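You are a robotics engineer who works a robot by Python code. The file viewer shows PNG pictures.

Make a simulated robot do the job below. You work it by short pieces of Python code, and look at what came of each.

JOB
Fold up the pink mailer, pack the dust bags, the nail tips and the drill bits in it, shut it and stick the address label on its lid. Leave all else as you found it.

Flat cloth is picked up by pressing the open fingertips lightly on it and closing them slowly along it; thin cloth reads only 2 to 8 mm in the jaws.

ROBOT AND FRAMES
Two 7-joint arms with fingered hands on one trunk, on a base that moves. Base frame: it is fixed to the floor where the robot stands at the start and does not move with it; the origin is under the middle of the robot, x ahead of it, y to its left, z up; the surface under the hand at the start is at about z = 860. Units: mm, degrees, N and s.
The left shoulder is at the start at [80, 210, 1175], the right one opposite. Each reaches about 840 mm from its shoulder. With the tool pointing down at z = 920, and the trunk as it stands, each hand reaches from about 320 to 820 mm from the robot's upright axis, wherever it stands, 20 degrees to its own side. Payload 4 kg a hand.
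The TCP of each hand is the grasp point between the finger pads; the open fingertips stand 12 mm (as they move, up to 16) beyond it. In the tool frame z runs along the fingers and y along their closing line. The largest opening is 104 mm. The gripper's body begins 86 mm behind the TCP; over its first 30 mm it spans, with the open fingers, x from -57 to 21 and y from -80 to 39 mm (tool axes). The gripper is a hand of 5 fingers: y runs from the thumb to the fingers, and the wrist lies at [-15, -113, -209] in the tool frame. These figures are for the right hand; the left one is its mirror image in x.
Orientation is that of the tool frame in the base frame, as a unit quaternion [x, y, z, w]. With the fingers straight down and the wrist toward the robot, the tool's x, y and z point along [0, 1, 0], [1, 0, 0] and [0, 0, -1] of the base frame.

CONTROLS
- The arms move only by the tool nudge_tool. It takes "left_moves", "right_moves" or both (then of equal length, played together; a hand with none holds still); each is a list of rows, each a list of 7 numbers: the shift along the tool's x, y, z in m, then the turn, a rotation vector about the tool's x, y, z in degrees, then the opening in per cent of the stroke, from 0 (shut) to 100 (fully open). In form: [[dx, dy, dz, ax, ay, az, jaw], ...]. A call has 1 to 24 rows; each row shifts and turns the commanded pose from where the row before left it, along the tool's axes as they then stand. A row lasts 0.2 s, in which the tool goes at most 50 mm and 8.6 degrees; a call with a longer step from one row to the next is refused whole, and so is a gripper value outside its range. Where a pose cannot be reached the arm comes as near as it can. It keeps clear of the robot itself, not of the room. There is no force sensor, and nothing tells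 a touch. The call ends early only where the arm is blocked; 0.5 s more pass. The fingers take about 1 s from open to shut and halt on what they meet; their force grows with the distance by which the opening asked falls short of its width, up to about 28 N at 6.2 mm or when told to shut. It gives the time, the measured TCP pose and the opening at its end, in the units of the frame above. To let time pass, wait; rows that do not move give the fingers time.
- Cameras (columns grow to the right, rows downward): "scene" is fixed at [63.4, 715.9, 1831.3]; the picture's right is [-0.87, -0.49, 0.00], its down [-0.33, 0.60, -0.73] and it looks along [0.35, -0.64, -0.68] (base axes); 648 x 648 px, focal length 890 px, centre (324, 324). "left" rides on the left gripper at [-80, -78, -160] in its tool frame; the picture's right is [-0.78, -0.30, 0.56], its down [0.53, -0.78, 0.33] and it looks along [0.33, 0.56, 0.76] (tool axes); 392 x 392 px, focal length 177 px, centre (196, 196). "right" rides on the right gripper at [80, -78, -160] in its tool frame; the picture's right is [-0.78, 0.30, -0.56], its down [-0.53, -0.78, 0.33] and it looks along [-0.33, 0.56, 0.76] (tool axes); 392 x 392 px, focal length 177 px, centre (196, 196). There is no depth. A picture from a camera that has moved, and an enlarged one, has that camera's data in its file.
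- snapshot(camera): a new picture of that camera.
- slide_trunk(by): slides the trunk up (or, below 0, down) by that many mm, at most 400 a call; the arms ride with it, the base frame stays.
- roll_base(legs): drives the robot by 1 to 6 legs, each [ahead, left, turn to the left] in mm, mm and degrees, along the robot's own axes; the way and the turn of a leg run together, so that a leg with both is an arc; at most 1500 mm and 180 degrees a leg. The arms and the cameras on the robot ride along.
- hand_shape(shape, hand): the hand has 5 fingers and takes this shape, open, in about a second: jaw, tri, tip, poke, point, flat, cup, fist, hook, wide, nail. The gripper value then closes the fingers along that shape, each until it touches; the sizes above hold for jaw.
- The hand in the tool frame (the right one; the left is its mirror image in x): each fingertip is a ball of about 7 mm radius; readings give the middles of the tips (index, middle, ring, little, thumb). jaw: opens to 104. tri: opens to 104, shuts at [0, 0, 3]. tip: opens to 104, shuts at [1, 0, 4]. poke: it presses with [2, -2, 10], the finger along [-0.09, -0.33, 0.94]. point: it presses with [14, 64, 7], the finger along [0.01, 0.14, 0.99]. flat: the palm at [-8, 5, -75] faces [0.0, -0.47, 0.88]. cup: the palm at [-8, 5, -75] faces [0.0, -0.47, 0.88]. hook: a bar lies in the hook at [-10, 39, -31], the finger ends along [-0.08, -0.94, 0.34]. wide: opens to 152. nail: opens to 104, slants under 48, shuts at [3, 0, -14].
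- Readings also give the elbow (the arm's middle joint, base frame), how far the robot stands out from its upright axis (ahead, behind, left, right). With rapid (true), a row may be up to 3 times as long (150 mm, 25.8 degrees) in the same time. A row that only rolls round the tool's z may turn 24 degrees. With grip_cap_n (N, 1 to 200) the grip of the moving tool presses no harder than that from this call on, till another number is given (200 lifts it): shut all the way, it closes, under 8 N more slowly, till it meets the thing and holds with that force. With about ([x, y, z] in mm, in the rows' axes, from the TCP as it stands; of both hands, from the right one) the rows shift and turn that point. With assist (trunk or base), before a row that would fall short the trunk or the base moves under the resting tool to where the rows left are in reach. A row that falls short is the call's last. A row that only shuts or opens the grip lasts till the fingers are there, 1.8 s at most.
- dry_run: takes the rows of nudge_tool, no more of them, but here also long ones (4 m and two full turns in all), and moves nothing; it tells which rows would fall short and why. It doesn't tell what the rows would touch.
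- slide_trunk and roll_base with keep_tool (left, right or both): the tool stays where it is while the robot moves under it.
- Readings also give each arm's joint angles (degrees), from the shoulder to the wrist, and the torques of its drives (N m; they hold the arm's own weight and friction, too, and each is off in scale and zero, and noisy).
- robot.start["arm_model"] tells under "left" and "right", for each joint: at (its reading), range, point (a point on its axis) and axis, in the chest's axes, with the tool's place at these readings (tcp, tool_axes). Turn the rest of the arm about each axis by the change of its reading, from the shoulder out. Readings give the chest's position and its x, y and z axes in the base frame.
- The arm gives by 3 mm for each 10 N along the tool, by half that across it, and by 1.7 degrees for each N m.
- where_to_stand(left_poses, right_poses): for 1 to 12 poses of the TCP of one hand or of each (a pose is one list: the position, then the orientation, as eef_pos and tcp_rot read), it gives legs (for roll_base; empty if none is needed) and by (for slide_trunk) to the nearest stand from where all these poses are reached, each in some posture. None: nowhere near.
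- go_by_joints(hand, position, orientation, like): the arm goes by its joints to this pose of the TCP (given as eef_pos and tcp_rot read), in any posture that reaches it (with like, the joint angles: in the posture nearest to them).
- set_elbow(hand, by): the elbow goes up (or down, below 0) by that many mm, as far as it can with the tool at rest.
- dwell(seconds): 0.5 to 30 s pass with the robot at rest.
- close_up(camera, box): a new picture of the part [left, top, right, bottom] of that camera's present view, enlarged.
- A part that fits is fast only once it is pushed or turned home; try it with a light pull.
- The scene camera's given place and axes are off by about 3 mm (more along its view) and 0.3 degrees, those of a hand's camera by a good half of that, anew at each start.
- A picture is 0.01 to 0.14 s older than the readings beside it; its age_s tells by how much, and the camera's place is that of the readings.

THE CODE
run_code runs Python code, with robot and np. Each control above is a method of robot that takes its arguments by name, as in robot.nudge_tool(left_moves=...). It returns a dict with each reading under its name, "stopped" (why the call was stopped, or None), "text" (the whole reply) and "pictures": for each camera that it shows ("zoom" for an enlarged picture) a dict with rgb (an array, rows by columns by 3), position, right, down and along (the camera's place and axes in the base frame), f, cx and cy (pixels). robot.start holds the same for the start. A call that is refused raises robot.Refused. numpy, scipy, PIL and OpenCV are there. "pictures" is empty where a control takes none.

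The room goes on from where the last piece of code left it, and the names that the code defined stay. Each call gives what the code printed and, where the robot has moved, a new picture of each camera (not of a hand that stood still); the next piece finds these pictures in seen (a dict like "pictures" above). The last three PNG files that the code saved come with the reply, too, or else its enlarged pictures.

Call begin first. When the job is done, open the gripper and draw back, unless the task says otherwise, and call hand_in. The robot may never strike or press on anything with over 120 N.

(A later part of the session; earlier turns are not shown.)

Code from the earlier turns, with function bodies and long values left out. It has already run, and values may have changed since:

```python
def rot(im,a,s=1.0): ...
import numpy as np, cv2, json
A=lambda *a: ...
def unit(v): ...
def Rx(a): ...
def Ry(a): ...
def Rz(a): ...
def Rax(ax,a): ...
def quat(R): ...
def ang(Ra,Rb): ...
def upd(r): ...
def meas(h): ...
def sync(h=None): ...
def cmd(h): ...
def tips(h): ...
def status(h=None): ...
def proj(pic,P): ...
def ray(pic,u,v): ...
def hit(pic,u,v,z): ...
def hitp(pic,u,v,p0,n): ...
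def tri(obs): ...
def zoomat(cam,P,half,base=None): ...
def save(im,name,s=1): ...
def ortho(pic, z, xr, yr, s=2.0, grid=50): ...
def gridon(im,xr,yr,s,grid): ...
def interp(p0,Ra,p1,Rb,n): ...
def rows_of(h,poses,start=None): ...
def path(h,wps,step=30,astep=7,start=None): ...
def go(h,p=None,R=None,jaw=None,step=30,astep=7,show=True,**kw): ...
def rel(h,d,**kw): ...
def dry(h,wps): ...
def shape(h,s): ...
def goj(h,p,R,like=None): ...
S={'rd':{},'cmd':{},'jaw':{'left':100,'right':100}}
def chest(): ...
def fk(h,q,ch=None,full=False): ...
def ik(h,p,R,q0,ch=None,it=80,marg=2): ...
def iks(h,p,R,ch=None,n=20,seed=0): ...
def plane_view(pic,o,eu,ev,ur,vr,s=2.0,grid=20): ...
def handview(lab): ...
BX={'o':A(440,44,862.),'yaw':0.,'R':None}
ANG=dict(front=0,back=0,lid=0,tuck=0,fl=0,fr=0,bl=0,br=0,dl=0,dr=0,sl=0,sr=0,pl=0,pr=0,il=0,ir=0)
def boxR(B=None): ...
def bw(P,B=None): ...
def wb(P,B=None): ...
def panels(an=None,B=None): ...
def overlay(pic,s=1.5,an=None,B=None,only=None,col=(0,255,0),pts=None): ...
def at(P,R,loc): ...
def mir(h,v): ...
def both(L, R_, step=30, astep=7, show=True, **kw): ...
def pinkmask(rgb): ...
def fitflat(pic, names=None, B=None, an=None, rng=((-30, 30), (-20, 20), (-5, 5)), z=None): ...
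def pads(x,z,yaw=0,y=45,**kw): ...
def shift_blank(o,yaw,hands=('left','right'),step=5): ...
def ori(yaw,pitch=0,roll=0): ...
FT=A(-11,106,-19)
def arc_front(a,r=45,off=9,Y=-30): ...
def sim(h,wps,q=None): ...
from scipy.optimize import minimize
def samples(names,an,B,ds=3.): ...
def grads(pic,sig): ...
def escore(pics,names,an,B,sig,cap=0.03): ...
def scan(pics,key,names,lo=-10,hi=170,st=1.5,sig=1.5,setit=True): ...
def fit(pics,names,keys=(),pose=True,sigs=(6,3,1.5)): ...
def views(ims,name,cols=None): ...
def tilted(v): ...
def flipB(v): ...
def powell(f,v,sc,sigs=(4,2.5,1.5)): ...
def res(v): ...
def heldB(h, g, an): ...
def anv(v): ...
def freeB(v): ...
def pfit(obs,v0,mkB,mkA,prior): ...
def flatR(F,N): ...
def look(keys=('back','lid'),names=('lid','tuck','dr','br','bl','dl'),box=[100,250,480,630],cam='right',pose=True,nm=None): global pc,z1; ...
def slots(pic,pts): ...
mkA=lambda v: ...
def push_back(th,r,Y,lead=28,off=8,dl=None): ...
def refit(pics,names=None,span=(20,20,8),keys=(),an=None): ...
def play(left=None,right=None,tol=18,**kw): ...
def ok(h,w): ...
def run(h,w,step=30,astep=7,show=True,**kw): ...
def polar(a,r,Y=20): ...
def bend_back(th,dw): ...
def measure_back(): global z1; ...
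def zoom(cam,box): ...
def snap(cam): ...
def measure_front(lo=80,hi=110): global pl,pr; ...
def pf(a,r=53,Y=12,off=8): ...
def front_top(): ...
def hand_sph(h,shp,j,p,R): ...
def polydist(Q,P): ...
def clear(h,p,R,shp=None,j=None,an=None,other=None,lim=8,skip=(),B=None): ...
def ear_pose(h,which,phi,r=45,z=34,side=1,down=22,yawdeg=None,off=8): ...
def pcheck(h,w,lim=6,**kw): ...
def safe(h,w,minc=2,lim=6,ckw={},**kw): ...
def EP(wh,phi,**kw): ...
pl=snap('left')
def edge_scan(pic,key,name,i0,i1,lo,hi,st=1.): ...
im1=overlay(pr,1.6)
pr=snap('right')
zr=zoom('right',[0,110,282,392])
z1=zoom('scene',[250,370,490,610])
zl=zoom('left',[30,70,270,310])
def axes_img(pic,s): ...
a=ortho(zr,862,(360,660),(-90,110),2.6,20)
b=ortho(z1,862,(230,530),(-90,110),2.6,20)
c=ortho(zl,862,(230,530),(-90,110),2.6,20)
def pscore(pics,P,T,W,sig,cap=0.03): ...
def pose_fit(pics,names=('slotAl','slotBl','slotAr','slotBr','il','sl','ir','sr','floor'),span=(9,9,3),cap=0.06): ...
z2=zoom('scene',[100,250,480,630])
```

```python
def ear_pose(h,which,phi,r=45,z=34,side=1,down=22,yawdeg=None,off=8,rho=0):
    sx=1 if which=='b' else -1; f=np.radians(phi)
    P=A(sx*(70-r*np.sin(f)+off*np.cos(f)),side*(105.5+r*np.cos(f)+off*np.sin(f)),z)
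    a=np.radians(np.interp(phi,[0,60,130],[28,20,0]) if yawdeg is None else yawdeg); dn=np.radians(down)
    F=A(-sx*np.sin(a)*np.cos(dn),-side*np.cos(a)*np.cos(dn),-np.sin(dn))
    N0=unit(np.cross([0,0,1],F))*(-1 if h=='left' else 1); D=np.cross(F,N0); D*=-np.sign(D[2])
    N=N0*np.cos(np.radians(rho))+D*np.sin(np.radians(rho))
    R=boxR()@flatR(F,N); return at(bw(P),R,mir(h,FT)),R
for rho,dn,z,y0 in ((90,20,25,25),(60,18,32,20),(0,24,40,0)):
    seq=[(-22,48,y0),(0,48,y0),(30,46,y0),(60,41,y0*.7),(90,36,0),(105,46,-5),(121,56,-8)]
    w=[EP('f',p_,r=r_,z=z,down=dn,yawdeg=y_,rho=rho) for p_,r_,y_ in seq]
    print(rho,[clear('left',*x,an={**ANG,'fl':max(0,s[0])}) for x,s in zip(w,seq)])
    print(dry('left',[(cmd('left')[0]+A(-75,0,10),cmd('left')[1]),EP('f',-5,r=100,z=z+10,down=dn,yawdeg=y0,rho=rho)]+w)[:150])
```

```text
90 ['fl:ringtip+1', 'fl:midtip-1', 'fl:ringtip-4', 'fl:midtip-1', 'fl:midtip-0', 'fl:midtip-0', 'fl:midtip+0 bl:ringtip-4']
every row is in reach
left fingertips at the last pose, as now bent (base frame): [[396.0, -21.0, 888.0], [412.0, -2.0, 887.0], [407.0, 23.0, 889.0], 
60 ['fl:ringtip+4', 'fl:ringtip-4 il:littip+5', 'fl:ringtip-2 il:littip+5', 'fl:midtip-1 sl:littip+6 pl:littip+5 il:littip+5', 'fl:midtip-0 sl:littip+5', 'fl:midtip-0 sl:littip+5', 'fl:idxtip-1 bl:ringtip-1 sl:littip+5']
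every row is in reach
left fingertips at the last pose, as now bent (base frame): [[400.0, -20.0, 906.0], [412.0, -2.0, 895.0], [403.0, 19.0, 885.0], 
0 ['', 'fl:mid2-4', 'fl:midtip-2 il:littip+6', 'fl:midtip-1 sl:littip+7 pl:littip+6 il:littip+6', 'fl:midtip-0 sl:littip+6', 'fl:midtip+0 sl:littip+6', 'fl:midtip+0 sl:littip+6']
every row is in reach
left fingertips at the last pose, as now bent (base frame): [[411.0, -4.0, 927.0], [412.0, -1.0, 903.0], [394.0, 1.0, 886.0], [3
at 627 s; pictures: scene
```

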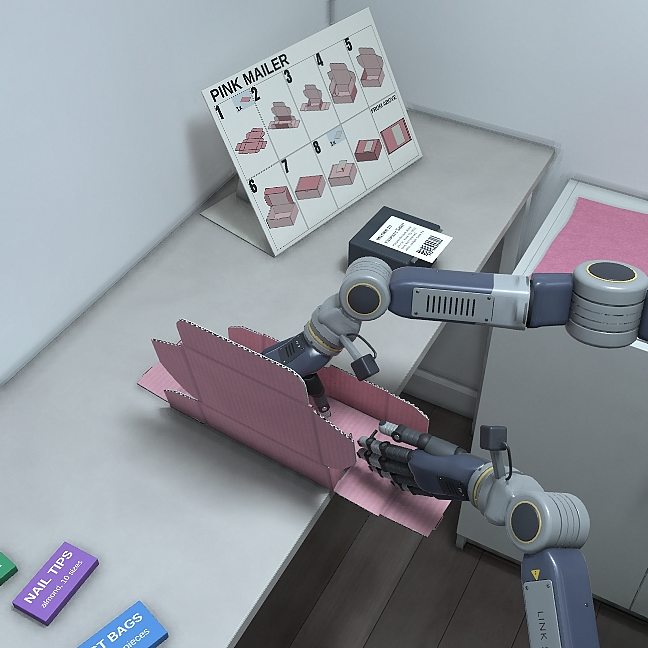

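```python
def EF(p_,r_,y_): return EP('f',p_,r=r_,z=24,down=22,yawdeg=y_,rho=82)
seq2=[(100,40,0),(110,45,0),(122,50,0)]
print([clear('left',*EF(*s),an={**ANG,'fl':s[0]}) for s in seq2])
safe('left',[(cmd('left')[0]+A(-75,0,10),cmd('left')[1]),EP('f',-5,r=105,z=40,down=22,yawdeg=25,rho=82),EF(-35,90,25),EF(-30,48,25)],step=15,minc=0)
run('left',[EF(*s) for s in ((-10,48,25),(0,48,25),(15,48,25),(30,46,25),(45,44,21),(60,41,17),(75,38,8),(90,36,0))],step=5,show=False)
zr=zoom('right',[0,110,282,392]); z1=zoom('scene',[250,370,490,610]); ANG['fl']=90; pose_fit([zr,z1],span=(6,6,3))
run('left',[EF(*s) for s in seq2],step=4,show=False); upd(robot.dwell(seconds=6)); print(wb(tips('left')).round(0))
zr=zoom('right',[0,110,282,392]); print(edge_scan(zr,'front','front',4,5,70,110),edge_scan(zr,'fl','fl',4,5,100,150)); im1=overlay(zr,1.6)
run('left',[EF(105,50,0),EF(90,50,0),EF(70,50,0)],step=6,show=False)
zr=zoom('right',[0,110,282,392]); z2=zoom('scene',[250,330,490,570]); print(edge_scan(zr,'front','front',4,5,70,110),edge_scan(zr,'fl','fl',4,5,60,150))
views([im1,overlay(zr,1.6),overlay(z2,.95)],'a.png')
```

```text
['fl:midtip-0', 'fl:midtip-0', 'fl:idxtip-3 bl:ringtip+3']
left pos [ 270.1 -132.6  832.4] err [ 1.9  0.5 -0.1] aerr [ 0.1 -0.   0.1] open 0.3 flat q [-35.1, 55.0, -56.6, 60.3, -15.3, -103.1, 99.6] elb [61.7, 120.8, 940.8]
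pose [499.6  12.1  86.2] 0.25
[[-46.  94.  28.]
 [-25.  84.  25.]
 [ -3.  96.  20.]
 [ 18. 122.  23.]
 [-76. 137.  39.]]
(83.0, 2.0) (131.0, 1.7)
(86.0, 2.2) (99.0, 1.8)
at 651 s; pictures: scene, left, a.png
```

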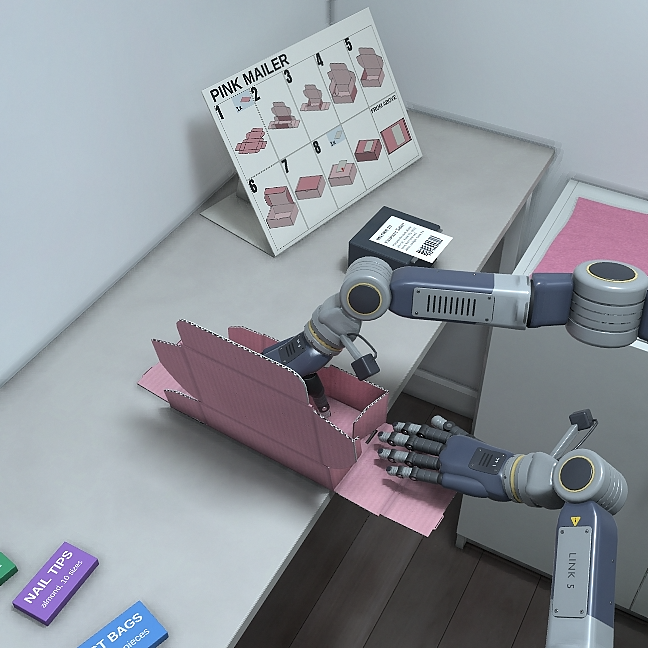

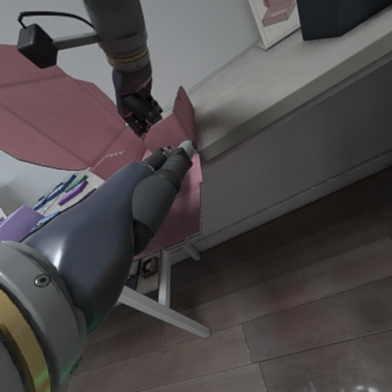

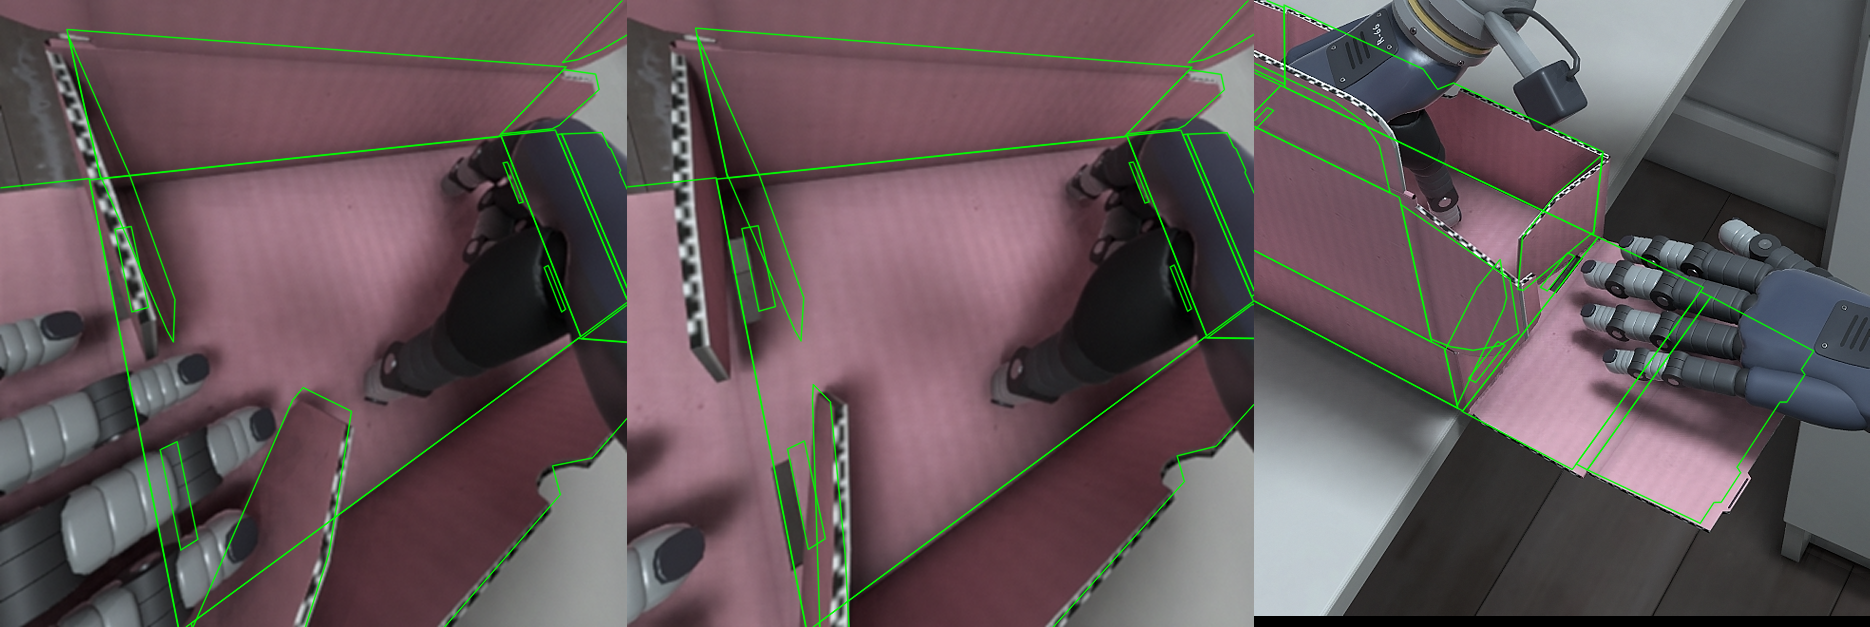

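```python
BX.update(o=A(495.3,11.6,862),yaw=86); ANG.update(bl=81,fl=103,front=86)
safe('left',[(cmd('left')[0]+A(-40,0,40),cmd('left')[1]),(cmd('left')[0]+A(-70,150,110),ori(-5,35))],show=False,minc=-2)
run('right',[(cmd('right')[0]+A(0,0,25),cmd('right')[1])],step=5,show=False)
safe('right',[(cmd('right')[0]+A(0,0,80),cmd('right')[1]),([410,-60,990],ori(65,5),72)],show=False)
run('left',[([150,230,980],ori(-10,30))],show=False)
r=upd(robot.roll_base(legs=[[85,-20,0]])); sync(); print(S['rd']['robot x, y, heading']); status()
shape('left','jaw')
zr=zoomat('right',bw([0,60,0]),110); z1=zoom('scene',[200,340,490,630]); pose_fit([zr,z1],span=(4,4,2))
print(edge_scan(zr,'bl','bl',4,5,60,120),edge_scan(zr,'fl','fl',4,5,60,130),edge_scan(z1,'front','front',4,5,70,110))
views([overlay(z1,1),overlay(zr,1.65)],'a.png')
```

```text
left hand would fall short: row 1 (row 1: the arm would meet the robot's body; short by 86.0 mm and 5.0 degrees; the last pose is in reach with the trunk moved by 100.0 mm; with assist the robot looks for a place from which the rows are in reach)
left fingertips at the last pose, as now bent (base frame): [[219.0, 206.0, 1049.0], [234.0, 226.0, 1050.0], [228.0, 249.0, 1045.0], [207.0, 276.0, 1049.0], [170.0, 185.0, 1049.0]]
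Traceback (most recent call last):
  File "code89", line 5, in <module>
    run('left',[([150,230,980],ori(-10,30))],show=False)
    ~~~^^^^^^^^^^^^^^^^^^^^^^^^^^^^^^^^^^^^^^^^^^^^^^^^^
  File "code68", line 17, in run
    for i in [0]: ok(h,[(x[0] if x[0] is not None else cmd(h)[0],x[1]) for x in w])
                  ~~^^^^^^^^^^^^^^^^^^^^^^^^^^^^^^^^^^^^^^^^^^^^^^^^^^^^^^^^^^^^^^^
  File "code68", line 15, in ok
    if not t.startswith('every row'): print(t); raise RuntimeError('dry')
                                                ^^^^^^^^^^^^^^^^^^^^^^^^^
RuntimeError: dry
at 657 s; pictures: scene, right, left
```

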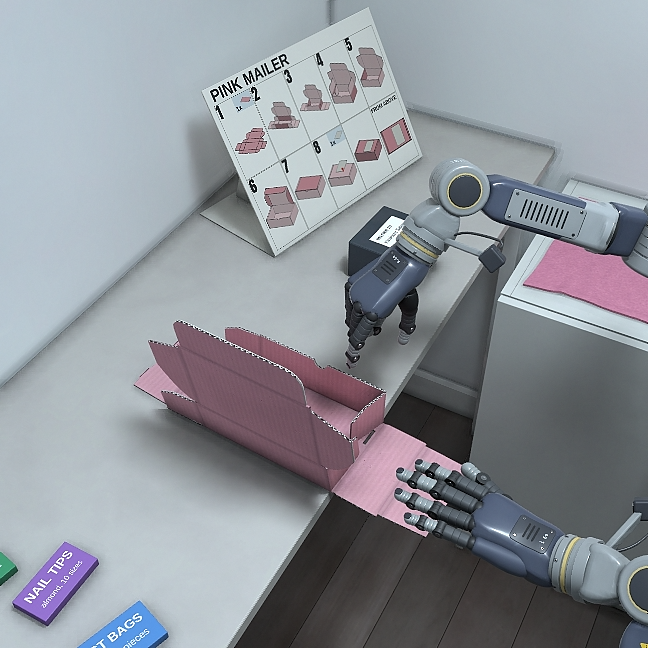

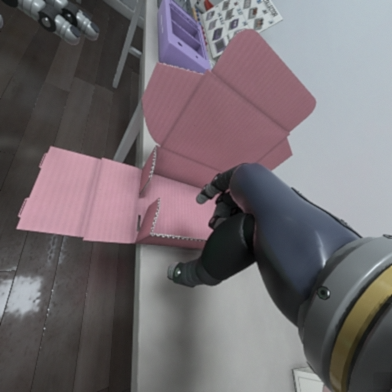

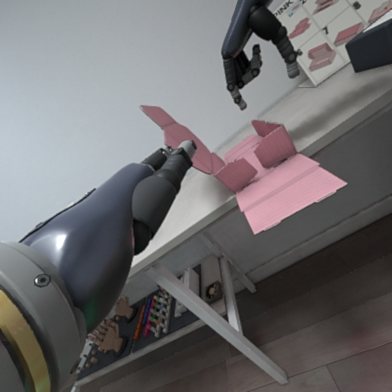

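```python
status('left')
safe('left',[([215,330,960],ori(-10,30))],show=False)
r=upd(robot.roll_base(legs=[[80,-20,0]])); sync(); print(S['rd']['robot x, y, heading']); status()
shape('left','jaw')
zr=zoomat('right',bw([0,60,0]),110); z1=zoom('scene',[200,340,490,630]); pose_fit([zr,z1],span=(4,4,2))
print(edge_scan(zr,'bl','bl',4,5,60,120),edge_scan(zr,'fl','fl',4,5,60,130),edge_scan(z1,'front','front',4,5,70,110))
views([overlay(z1,1),overlay(zr,1.65)],'a.png')
Rr=Rz(BX['yaw'])@ori(-5,0); ph=bw([0,-22,12])
print('holder',clear('right',ph,Rr,'tip',72,other=False), dry('right',[(ph+A(0,0,100),Rr),(ph-A(0,0,12),Rr)])[:200])
```

```text
left pos [208.2 127.2 940.9] err [ 2.7 -0.9 -1.6] aerr [0.  0.1 0.1] open 0.3 flat q [55.6, 35.5, -102.4, 138.3, -22.3, -83.0, 53.5] elb [-60.4, 402.0, 878.8]
[-143.0, 16.4, -0.5]
left pos [298.1 309.5 959. ] err [0. 0. 0.] aerr [0. 0. 0.] open 0.3 flat q [107.1, 80.6, -97.3, 131.0, 47.8, -27.3, 33.2] elb [-165.2, 505.5, 1072.9]
right pos [488.  -83.5 992.7] err [0. 0. 0.] aerr [0. 0. 0.] open 74.1 tip q [27.0, 87.0, -67.0, 55.7, 100.1, -73.8, -38.9] elb [197.7, -350.4, 1097.5]
pose [496.9  10.4  85.3] 0.37
(88.0, 4.7) (108.0, 4.9) (91.0, 6.4)
holder floor:idxtip+0 table:idxtip+2 every row is in reach
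right fingertips at the last pose, as now bent (base frame): [[528.0, 52.0, 856.0], [529.0, 3.0, 907.0], [544.0, -2.0, 915.0], [554.0, -5.0, 922.0], [513.0, -37.0, 857.0]]
at 662 s; pictures: scene, right, left, a.png
```

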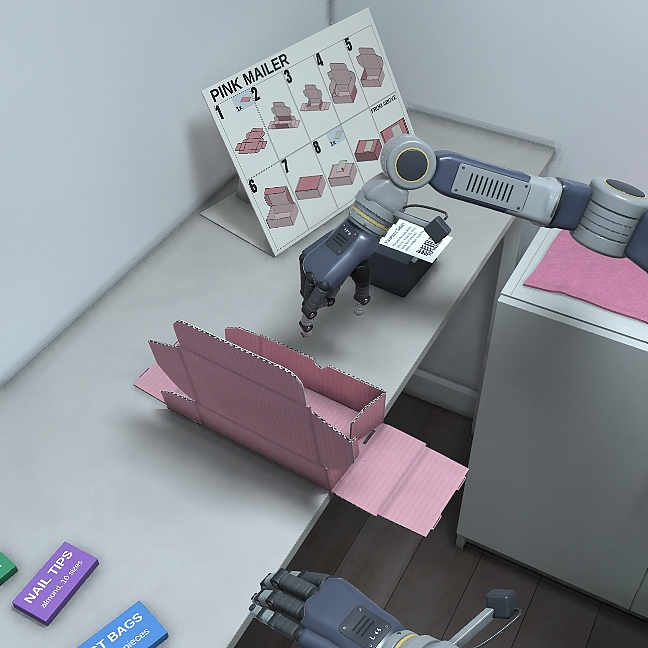

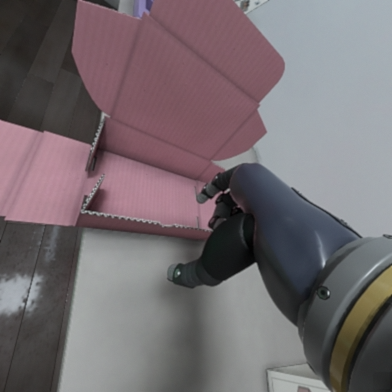

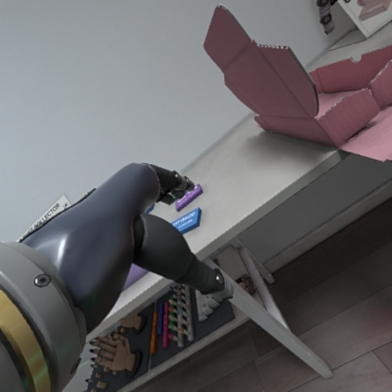

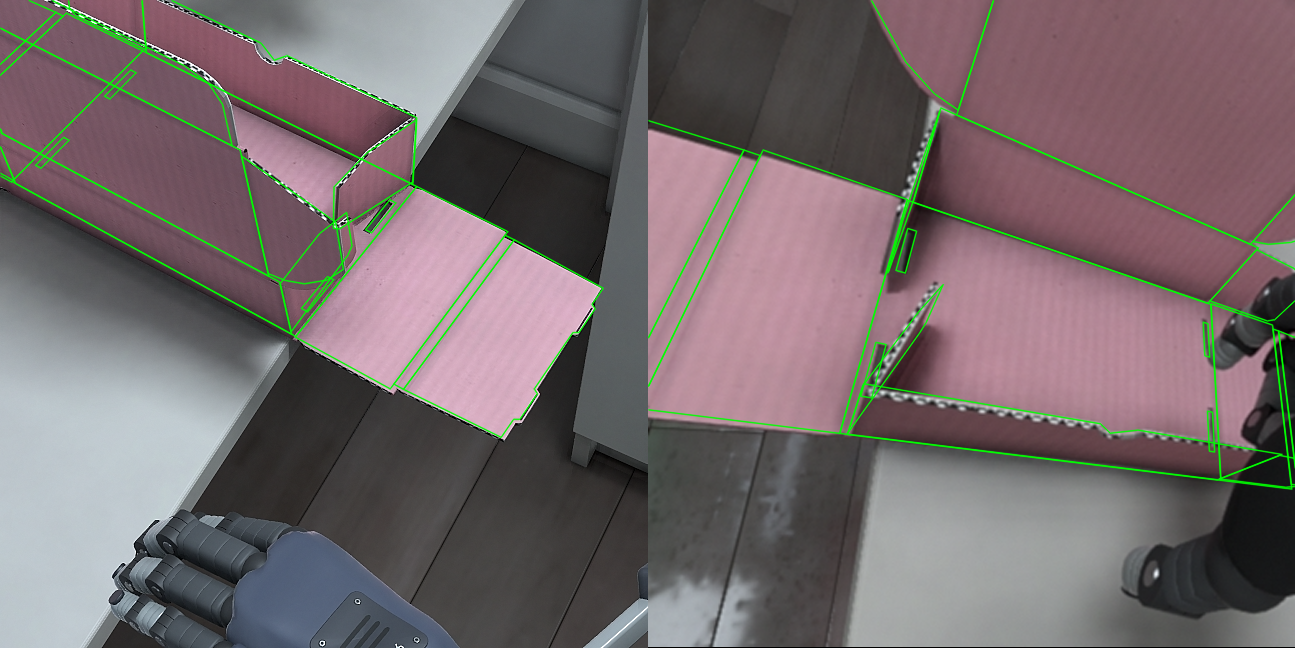

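```python
BX.update(o=A(496,10.8,862),yaw=85.6); ANG.update(bl=86,fl=107,front=90)
ph=bw([0,-22,12])
safe('right',[(ph+A(0,0,100),Rr,72),(ph+A(0,0,10),Rr)],show=False)
run('right',[(ph+A(0,0,-13),Rr)],step=4); print(wb(tips('right')).round(0),S['rd']['right_joint torques'])
shape('left','tip')
Rl=Rz(BX['yaw'])@ori(-90,10); LI=A(-1,33.5,4)
def pi_(X,Y,z): return (at(bw([X,Y,z]),Rl,LI),Rl,50)
w=[([290,200,1000],ori(-5,20),50),pi_(-28,150,120),pi_(-28,74,100),pi_(-28,74,46)]
safe('left',w)
print([clear('left',*pi_(-28,Y,46)[:2],an={**ANG,'fl':f}) for Y,f in ((90,98),(102,84))])
run('left',[pi_(-28,102,46)],step=4,show=False); upd(robot.dwell(seconds=1)); run('left',[pi_(-28,78,46)],step=6,show=False)
pl=snap('left'); pr=snap('right'); print(edge_scan(pr,'fl','fl',4,5,70,120),edge_scan(pl,'fl','fl',4,5,70,120))
views([overlay(pl,1.7),overlay(pr,1.7)],'a.png')
```

```text
right pos [519.5  12.7 874.5] err [ 1.6  3.6 13.5] aerr [ 0.3 -0.7 -0. ] open 77.0 tip q [-1.1, 81.3, -64.0, 18.2, 97.0, -73.3, -68.7] elb [233.3, -209.8, 1074.1]
[[ 47. -28.   9.]
 [ -1. -31.  60.]
 [ -6. -47.  67.]
 [ -8. -58.  75.]
 [-43. -19.   9.]] [-1.42, 2.08, -2.25, 0.85, -1.63, 0.04, -0.43]
pcheck left dl:idx2+4@9 hand:idx1/cam-5@20
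Traceback (most recent call last):
  File "code91", line 9, in <module>
    safe('left',w)
    ~~~~^^^^^^^^^^
  File "code82", line 11, in safe
    if pcheck(h,w,lim=lim,**ckw)<minc: raise RuntimeError('clearance')
                                       ^^^^^^^^^^^^^^^^^^^^^^^^^^^^^^^
RuntimeError: clearance
at 666 s; pictures: scene, right
```

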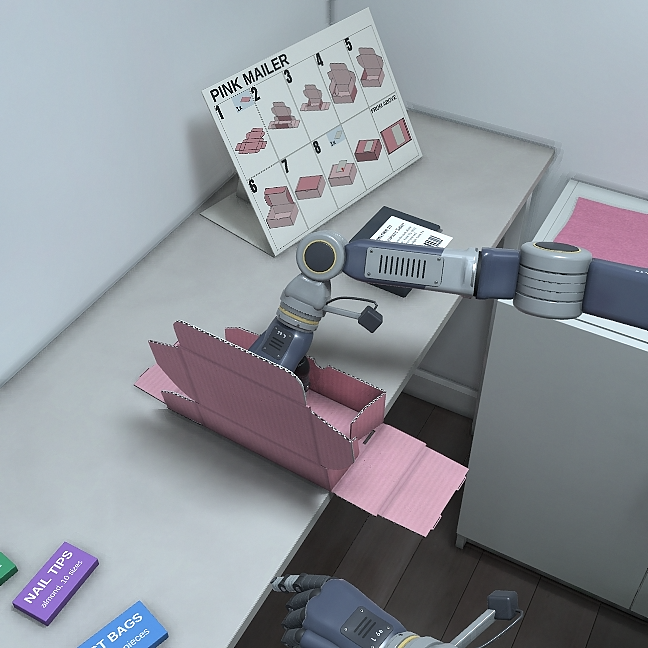

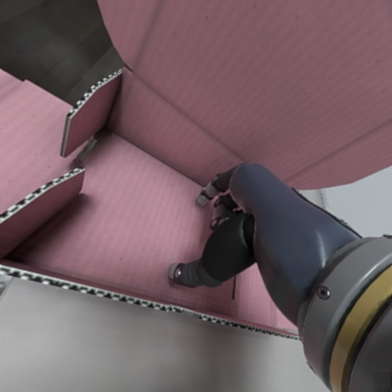

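```python
Rl=Rz(BX['yaw'])@ori(-90,25)
w=[([270,200,990],ori(-5,25),50),pi_(-26,190,95),pi_(-26,78,78),pi_(-26,76,46)]
safe('left',w,minc=-3)
print([clear('left',*pi_(-26,Y,46)[:2],an={**ANG,'fl':f}) for Y,f in ((90,98),(102,84))])
run('left',[pi_(-26,102,46)],step=4,show=False); upd(robot.dwell(seconds=1)); print(wb(tips('left')).round(0)); run('left',[pi_(-26,80,46)],step=6,show=False)
pl=snap('left'); pr=snap('right'); print(edge_scan(pr,'fl','fl',4,5,70,120),edge_scan(pl,'fl','fl',4,5,70,120))
views([overlay(pl,1.7),overlay(pr,1.7)],'a.png')
```

```text
left hand would fall short: row 1, 2 (row 1: the arm would meet the robot's body; short by 14.0 mm and 1.0 degrees; another posture of the arm reaches the last pose; with assist the robot looks for a place from which the rows are in reach)
left fingertips at the last pose, as now bent (base frame): [[440.0, -10.0, 921.0], [364.0, 5.0, 939.0], [359.0, 21.0, 945.0], [356.0, 33.0, 951.0], [333.0, -2.0, 870.0]]
Traceback (most recent call last):
  File "code92", line 3, in <module>
    safe('left',w,minc=-3)
    ~~~~^^^^^^^^^^^^^^^^^^
  File "code82", line 12, in safe
    return run(h,w,**kw)
  File "code68", line 17, in run
    for i in [0]: ok(h,[(x[0] if x[0] is not None else cmd(h)[0],x[1]) for x in w])
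                  ~~^^^^^^^^^^^^^^^^^^^^^^^^^^^^^^^^^^^^^^^^^^^^^^^^^^^^^^^^^^^^^^^
  File "code68", line 15, in ok
    if not t.startswith('every row'): print(t); raise RuntimeError('dry')
                                                ^^^^^^^^^^^^^^^^^^^^^^^^^
RuntimeError: dry
at 668 s; pictures: scene
```

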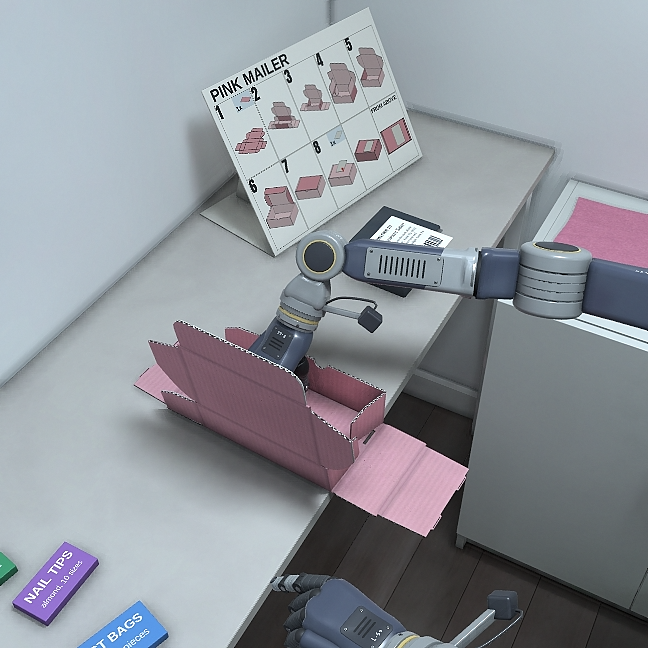

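```python
run('right',[(ph+A(0,0,12),Rr)],step=5,show=False); run('right',[(ph+A(0,0,90),Rr)],show=False)
run('right',[(ph+A(-30,-70,110),Rr)],show=False)
r=upd(robot.roll_base(legs=[[-70,-10,24]],keep_tool='right')); print(r['stopped'],S['rd']['robot x, y, heading']); sync('left'); status()
safe('right',[(ph+A(0,0,100),Rr,72),(ph+A(0,0,10),Rr)],show=False)
run('right',[(ph+A(0,0,-10),Rr)],step=4); print(wb(tips('right')).round(0),S['rd']['right_joint torques'])
w=[([240,200,990],ori(-5,25),50),pi_(-26,190,95),pi_(-26,78,78),pi_(-26,76,46)]
safe('left',w,minc=-3)
print([clear('left',*pi_(-26,Y,46)[:2],an={**ANG,'fl':f}) for Y,f in ((90,98),(102,84))])
run('left',[pi_(-26,102,46)],step=4,show=False); upd(robot.dwell(seconds=1)); print(wb(tips('left')).round(0)); run('left',[pi_(-26,80,46)],step=6,show=False)
pl=snap('left'); pr=snap('right'); print(edge_scan(pr,'fl','fl',4,5,70,120),edge_scan(pl,'fl','fl',4,5,70,120))
views([overlay(pl,1.7),overlay(pr,1.7)],'a.png')
```

```text
None [-207.0, -11.0, 24.2]
left pos [ 74.3 441.4 958.5] err [0. 0. 0.] aerr [0. 0. 0.] open 97.8 tip q [106.7, 82.1, -99.5, 130.7, 44.1, -25.3, 37.0] elb [-426.3, 429.4, 1086.5]
right pos [492.8 -55.9 981.3] err [ 4.9  5.  -2.7] aerr [0.  0.  0.6] open 76.6 tip q [43.1, 83.9, -55.2, 45.4, 91.8, -89.5, -56.2] elb [225.4, -280.1, 1085.0]
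right pos [521.2  17.2 873.8] err [3.3 8.1 9.8] aerr [ 0.3 -0.4  0.5] open 75.1 tip q [29.0, 76.7, -54.4, 29.2, 85.9, -77.1, -65.1] elb [238.9, -210.3, 1048.4]
[[ 52. -29.   8.]
 [  3. -33.  59.]
 [ -1. -48.  68.]
 [ -3. -60.  74.]
 [-38. -20.   8.]] [-1.62, 6.3, -1.02, 0.96, -1.09, -0.09, -0.29]
left pos [387.6  -7.4 897.6] err [ 1.3 -1.6  0.1] aerr [ 0.  -0.2 -0.2] open 52.1 tip q [-13.3, 74.1, -86.1, 70.5, 15.6, -58.6, 73.6] elb [61.1, 289.4, 1039.5]
['fl:idxtip+1', 'fl:idxtip-1']
[[-24. 105.  46.]
 [-16. 160.  76.]
 [ -0. 166.  82.]
 [ 12. 170.  88.]
 [-25. 166.  19.]]
(97.0, 0.8) (105.0, 3.5)
at 693 s; pictures: scene, right, left, a.png
```

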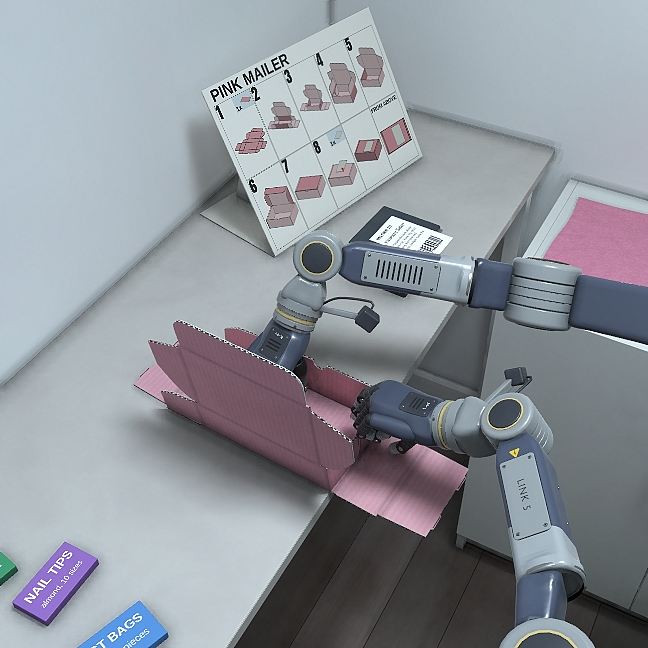

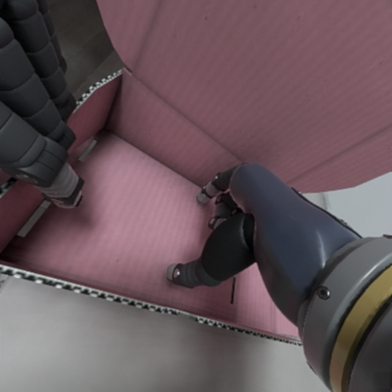

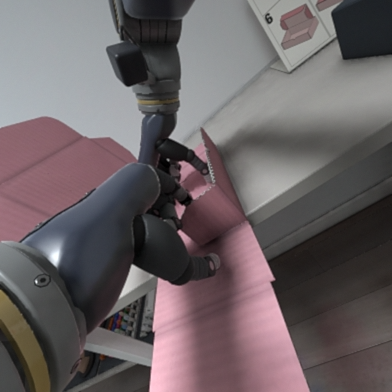

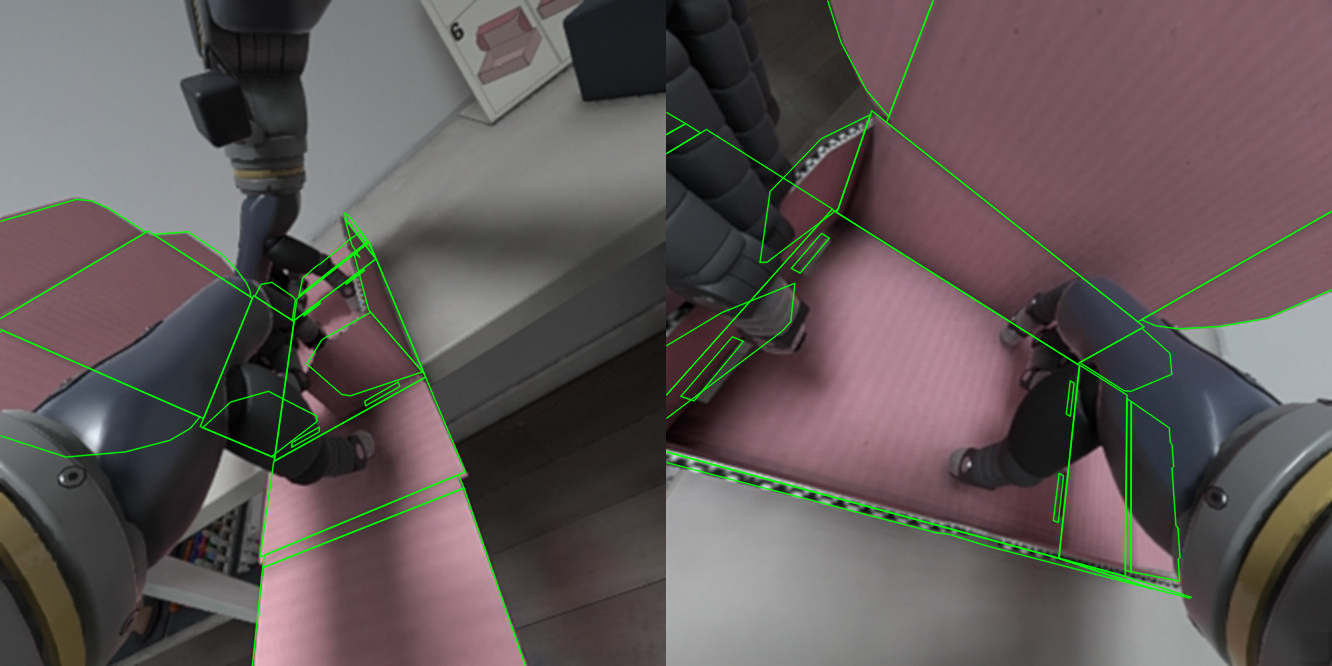

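```python
ANG['fl']=89
run('left',[pi_(-26,80,80),pi_(-26,200,95)],step=15,show=False); shape('left','jaw')
def FTpose(h,F,T,X=-10,side=1):
    F=A(F);T=A(T); d=np.linalg.norm(F-T); a=np.degrees(np.arctan2(F[1]-T[1],F[0]-T[0])); j=float(np.clip((d/2-7)/.52,0,100))
    R=Rz(BX['yaw'])@ori(-90*side,a); m=(F+T)/2
    return (at(bw([X,side*(108.5-m[0]),m[1]]),R,A(0,0,3.5)),R,j)
def sideA(th,r=118,pitch=75):
    a=np.radians(th); F=A(-r*np.cos(a)-8*np.sin(a),r*np.sin(a)-8*np.cos(a)); return F,F-118*A(np.cos(np.radians(pitch)),np.sin(np.radians(pitch)))
def sideB(psi,r=46,zt=38,ut=-8.5):
    a=np.radians(psi); H=A(6.5*np.sin(a/2),66+6.5*np.cos(a/2)); return H+r*A(np.sin(a),np.cos(a))+8.5*A(-np.cos(a),np.sin(a)),A(ut,zt)
seqA=[(sideA(t),dict(sl=max(t,0))) for t in (-13,0,15,30,45,60,75,88)]
seqB=[(sideB(*s),dict(sl=90,pl=s[0]/2,il=s[0]/2)) for s in ((10,46,12,-20),(28,46,20,-12),(45,46,28),(68,46,33),(90,46,38),(112,46,41),(135,44,42),(160,40,38),(178,34,34))]
for ft,an in seqA+seqB:
    p,R,j=FTpose('left',*ft); print(an,round(j),clear('left',p,R,j=j,an={**ANG,**an},lim=5))
F0,T0=sideA(-13); pre=[FTpose('left',F0+A(-45,110),T0+A(-45,110)),FTpose('left',F0+A(-45,0),T0+A(-45,0))]
pcheck('left',pre+[FTpose('left',F0,T0)])
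print(dry('left',pre+[FTpose('left',*ft) for ft,an in seqA+seqB]))
```

```text
{'sl': 0} 100 
{'sl': 0} 100 il:midtip-8
{'sl': 15} 100 il:ring2-8
{'sl': 30} 100 il:mid2-8
{'sl': 45} 100 il:mid2-4
{'sl': 60} 100 il:midtip-1
{'sl': 75} 100 il:midtip-1
{'sl': 88} 100 il:midtip-1
{'sl': 90, 'pl': 5.0, 'il': 5.0} 91 il:midtip-0
{'sl': 90, 'pl': 14.0, 'il': 14.0} 83 il:midtip-0
{'sl': 90, 'pl': 22.5, 'il': 22.5} 74 fl:thtip+3 sl:thtip+1 il:midtip-0
{'sl': 90, 'pl': 34.0, 'il': 34.0} 65 fl:thtip+3 sl:thtip+1 il:midtip-0
{'sl': 90, 'pl': 45.0, 'il': 45.0} 56 fl:thtip+3 sl:thtip+1 il:midtip-0
{'sl': 90, 'pl': 56.0, 'il': 56.0} 47 fl:thtip+2 sl:thtip+0 il:midtip-0
{'sl': 90, 'pl': 67.5, 'il': 67.5} 36 fl:thtip+2 sl:thtip-0 pl:th2+2 il:midtip-1
{'sl': 90, 'pl': 80.0, 'il': 80.0} 22 fl:thtip-0 sl:th2-3 pl:th2-2 il:midtip-1
{'sl': 90, 'pl': 89.0, 'il': 89.0} 10 fl:thtip+0 sl:th2-2 pl:th2+0 il:ringtip-2
every row is in reach
left fingertips at the last pose, as now bent (base frame): [[445.0, -2.0, 893.0], [449.0, 14.0, 892.0], [451.0, 30.0, 896.0], [451.0, 46.0, 915.0], [331.0, 13.0, 901.0]]
at 698 s; pictures: scene, left
```

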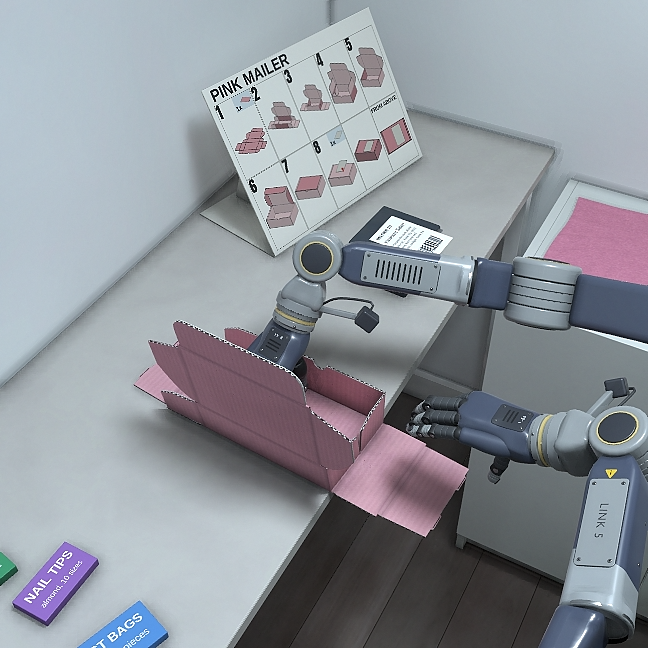

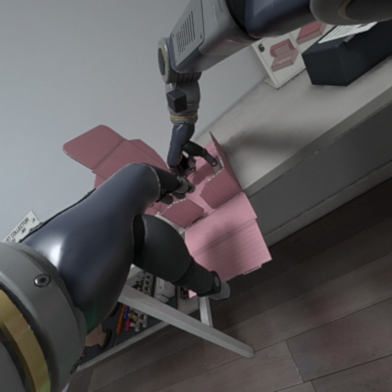

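```python
def runq(h,w,step=8,astep=4,q=4,**kw):
    P=[(p,R,float(np.clip(q*round(j/q),0,100))) for p,R,j in path(h,w,step,astep)]
    r=play(**{h:P},**kw); status(h); return r
safe('left',pre+[FTpose('left',F0,T0)],step=20)
runq('left',[FTpose('left',*ft) for ft,an in seqA[1:]+seqB[:2]]); print(wb(tips('left')).round(0)); status('right')
ANG.update(sl=88,pl=14,il=14)
z1=zoom('scene',[230,330,470,570]); pl=snap('left'); pr=snap('right')
views([overlay(z1,.95),overlay(pl,1.55),overlay(pr,1.55)],'a.png')
```

```text
left pos [255.3  20.3 773.7] err [-0.3  1.   2.1] aerr [ 0.1 -0.2 -0.2] open 97.9 jaw q [-9.2, 39.5, -116.7, 58.8, -72.7, -88.8, 134.6] elb [-32.7, 284.0, 900.1]
left pos [381.1   7.7 931.7] err [-4.4 -1.6  0.3] aerr [-0.   0.  -0.3] open 47.2 jaw q [-10.3, 60.2, -102.1, 67.2, -58.2, -69.7, 123.7] elb [29.1, 299.9, 981.6]
[[-17.  98. 100.]
 [ -1.  99. 108.]
 [ 14. 100. 118.]
 [ 32. 115. 122.]
 [-13. 115.  54.]]
right pos [520.1  17.  874.6] err [ 2.2  7.9 10.6] aerr [-0.  -0.3  0.6] open 75.9 tip q [29.0, 76.9, -54.5, 29.3, 85.8, -77.3, -64.9] elb [238.2, -210.1, 1046.5]
at 711 s; pictures: scene, left, a.png
```

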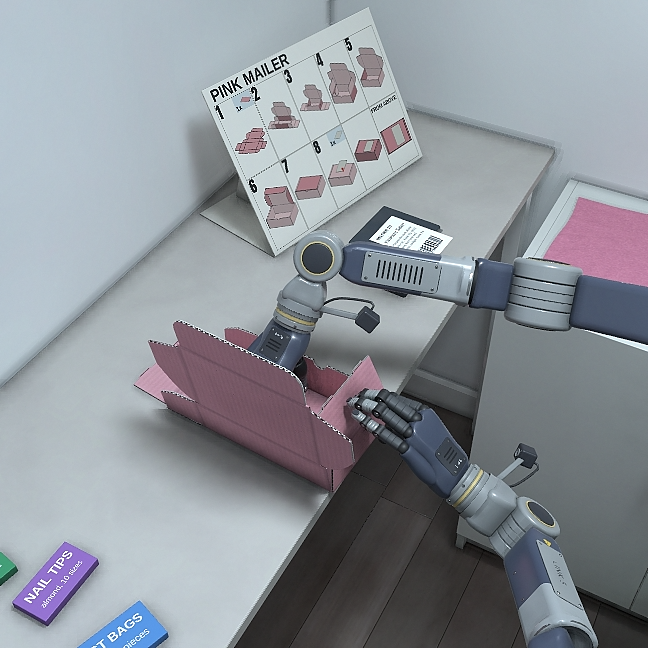

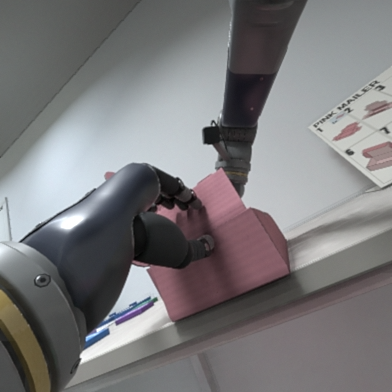

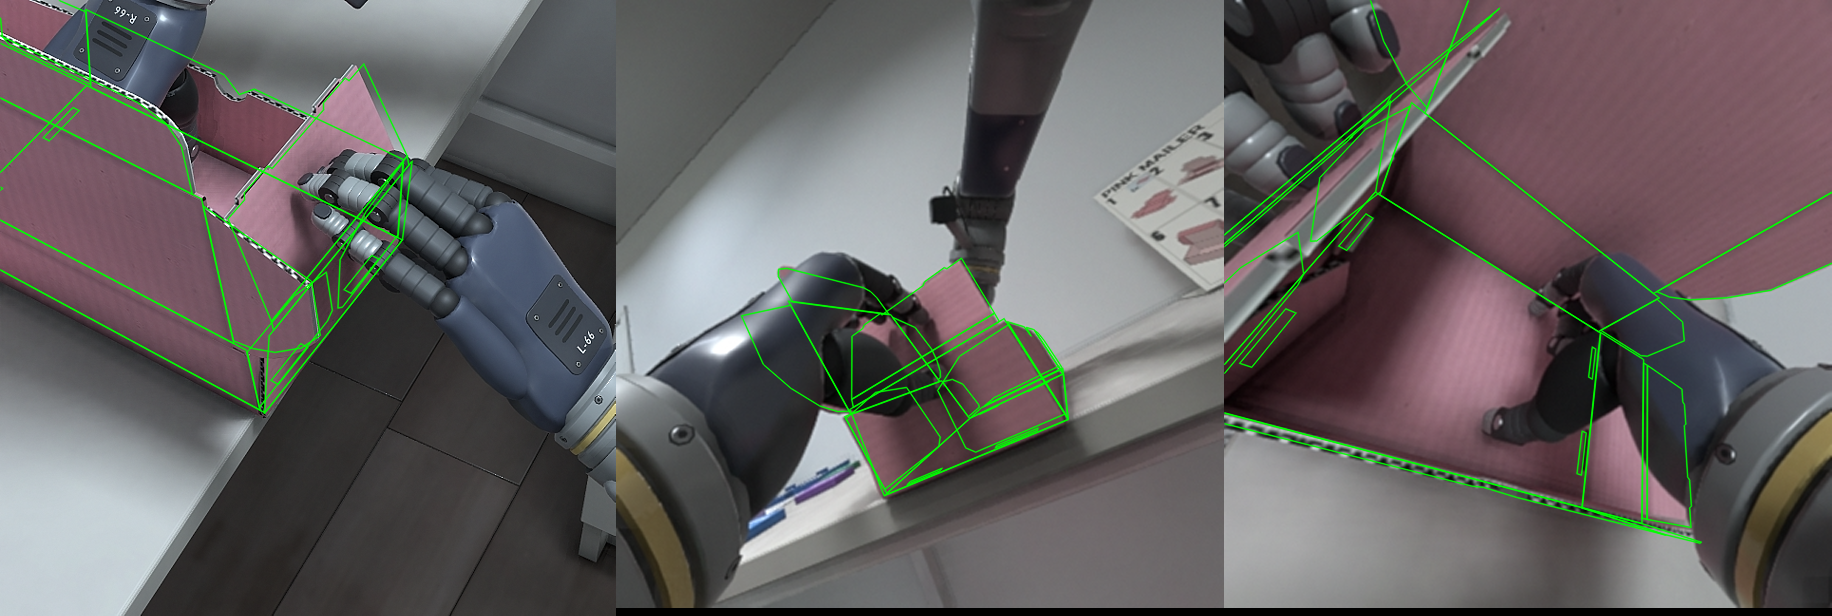

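```python
print(S['rd']['left_fingertips'],S['jaw'])
runq('left',[FTpose('left',*ft) for ft,an in seqB[2:5]]); print(wb(tips('left')).round(0),S['rd']['left_fingertips'],S['jaw'])
ANG.update(sl=90,pl=45,il=45)
z1=zoom('scene',[230,330,470,570]); pl=snap('left'); pr=snap('right')
views([overlay(z1,.95),overlay(pl,1.55),overlay(pr,1.55)],'a.png')
```

```text
[[-5.3, 33.9, 6.9], [10.5, 41.2, 4.4], [26.4, 50.7, 0.2], [43.5, 49.6, -15.5], [-1.0, -14.7, 4.0]] {'left': 84.0, 'right': 72.0}
left pos [405.1   6.5 925.4] err [-0.9 -1.2  2. ] aerr [ 0.  -0.1 -0. ] open 61.1 jaw q [-9.9, 74.1, -88.9, 73.3, 3.8, -55.6, 81.9] elb [55.3, 304.8, 1043.9]
[[-17.  56.  82.]
 [  0.  59.  81.]
 [ 16.  61.  84.]
 [ 32.  65.  95.]
 [-11. 121.  38.]] [[-6.0, 38.6, 4.1], [11.3, 35.7, 3.6], [27.3, 36.2, 0.0], [43.1, 39.3, -11.5], [0.1, -39.4, 3.1]] {'left': 56.0, 'right': 72.0}
at 714 s; pictures: scene, left, a.png
```

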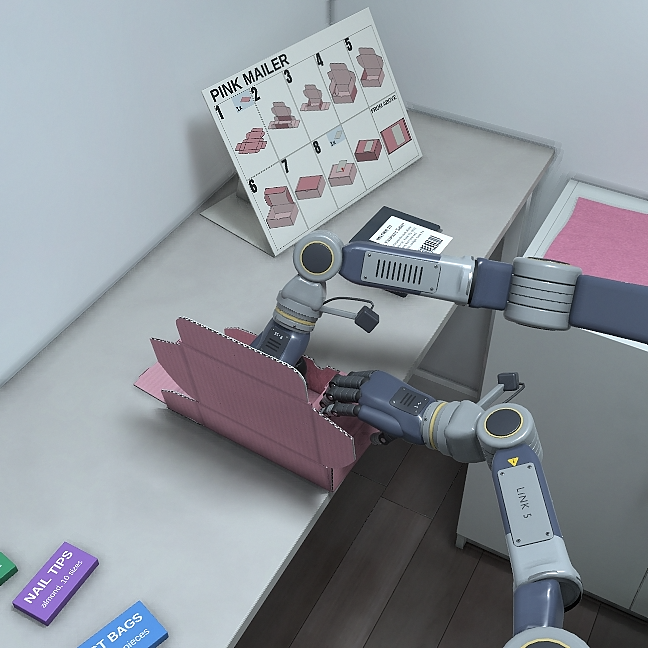

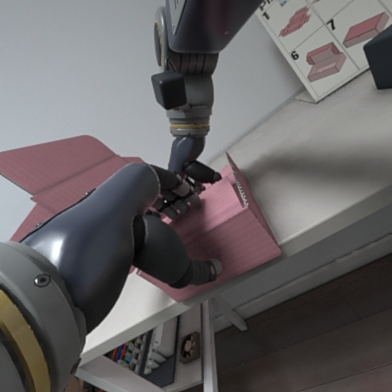

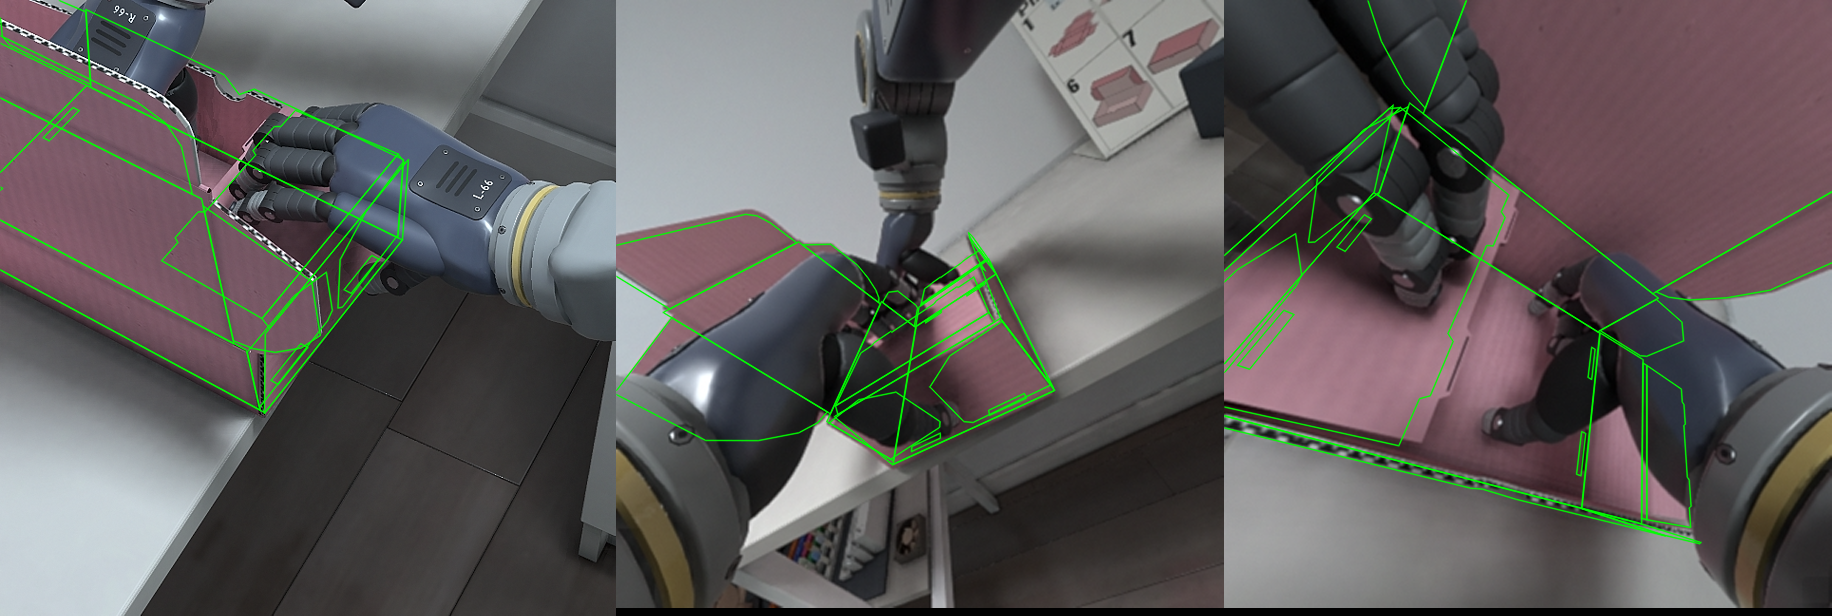

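```python
import inspect
print(seqB)
print(status('left'), status('right'))
print(BX, ANG)
import os; print(os.listdir('.'))
```

```text
[((array([  0.18, 119.25]), array([-20.,  12.])), {'sl': 90, 'pl': 5.0, 'il': 5.0}), ((array([ 15.66, 116.91]), array([-12.,  20.])), {'sl': 90, 'pl': 14.0, 'il': 14.0}), ((array([ 29.  , 110.54]), array([-8.5, 28. ])), {'sl': 90, 'pl': 22.5, 'il': 22.5}), ((array([43.1, 96.5]), array([-8.5, 33. ])), {'sl': 90, 'pl': 34.0, 'il': 34.0}), ((array([50.6, 79.1]), array([-8.5, 38. ])), {'sl': 90, 'pl': 45.0, 'il': 45.0}), ((array([51.22, 60.28]), array([-8.5, 41. ])), {'sl': 90, 'pl': 56.0, 'il': 56.0}), ((array([43.13, 43.39]), array([-8.5, 42. ])), {'sl': 90, 'pl': 67.5, 'il': 67.5}), ((array([28.07, 32.45]), array([-8.5, 38. ])), {'sl': 90, 'pl': 80.0, 'il': 80.0}), ((array([16.18, 32.43]), array([-8.5, 34. ])), {'sl': 90, 'pl': 89.0, 'il': 89.0})]
left pos [405.1   6.5 925.4] err [-0.9 -1.2  2. ] aerr [ 0.  -0.1 -0. ] open 61.1 jaw q [-9.9, 74.1, -88.9, 73.3, 3.8, -55.6, 81.9] elb [55.3, 304.8, 1043.9]
right pos [521.6  16.  874.8] err [ 3.7  6.9 10.8] aerr [ 0.2 -0.4  0.6] open 74.9 tip q [29.0, 76.8, -54.5, 29.4, 85.8, -77.2, -65.0] elb [238.2, -210.1, 1046.5]
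None None
{'o': array([496. ,  10.8, 862. ]), 'yaw': 85.6, 'R': None} {'front': 90, 'back': 78.61335253906252, 'lid': 0.32981591796875004, 'tuck': 0, 'fl': 89, 'fr': 0, 'bl': 86, 'br': 0, 'dl': 0, 'dr': 0, 'sl': 90, 'sr': 0, 'pl': 45, 'pr': 0, 'il': 45, 'ir': 0}
['now.json', '.link', 'lib3.py', '.new', 'a.png', 'lib4.py', '.mark', 'c.png', '.shown', 'lib.py', 'lib2.py', 'printed.txt', 'lib5.py', 'pics', 'b.png']
at 714 s; pictures: none, as the robot has not moved
```

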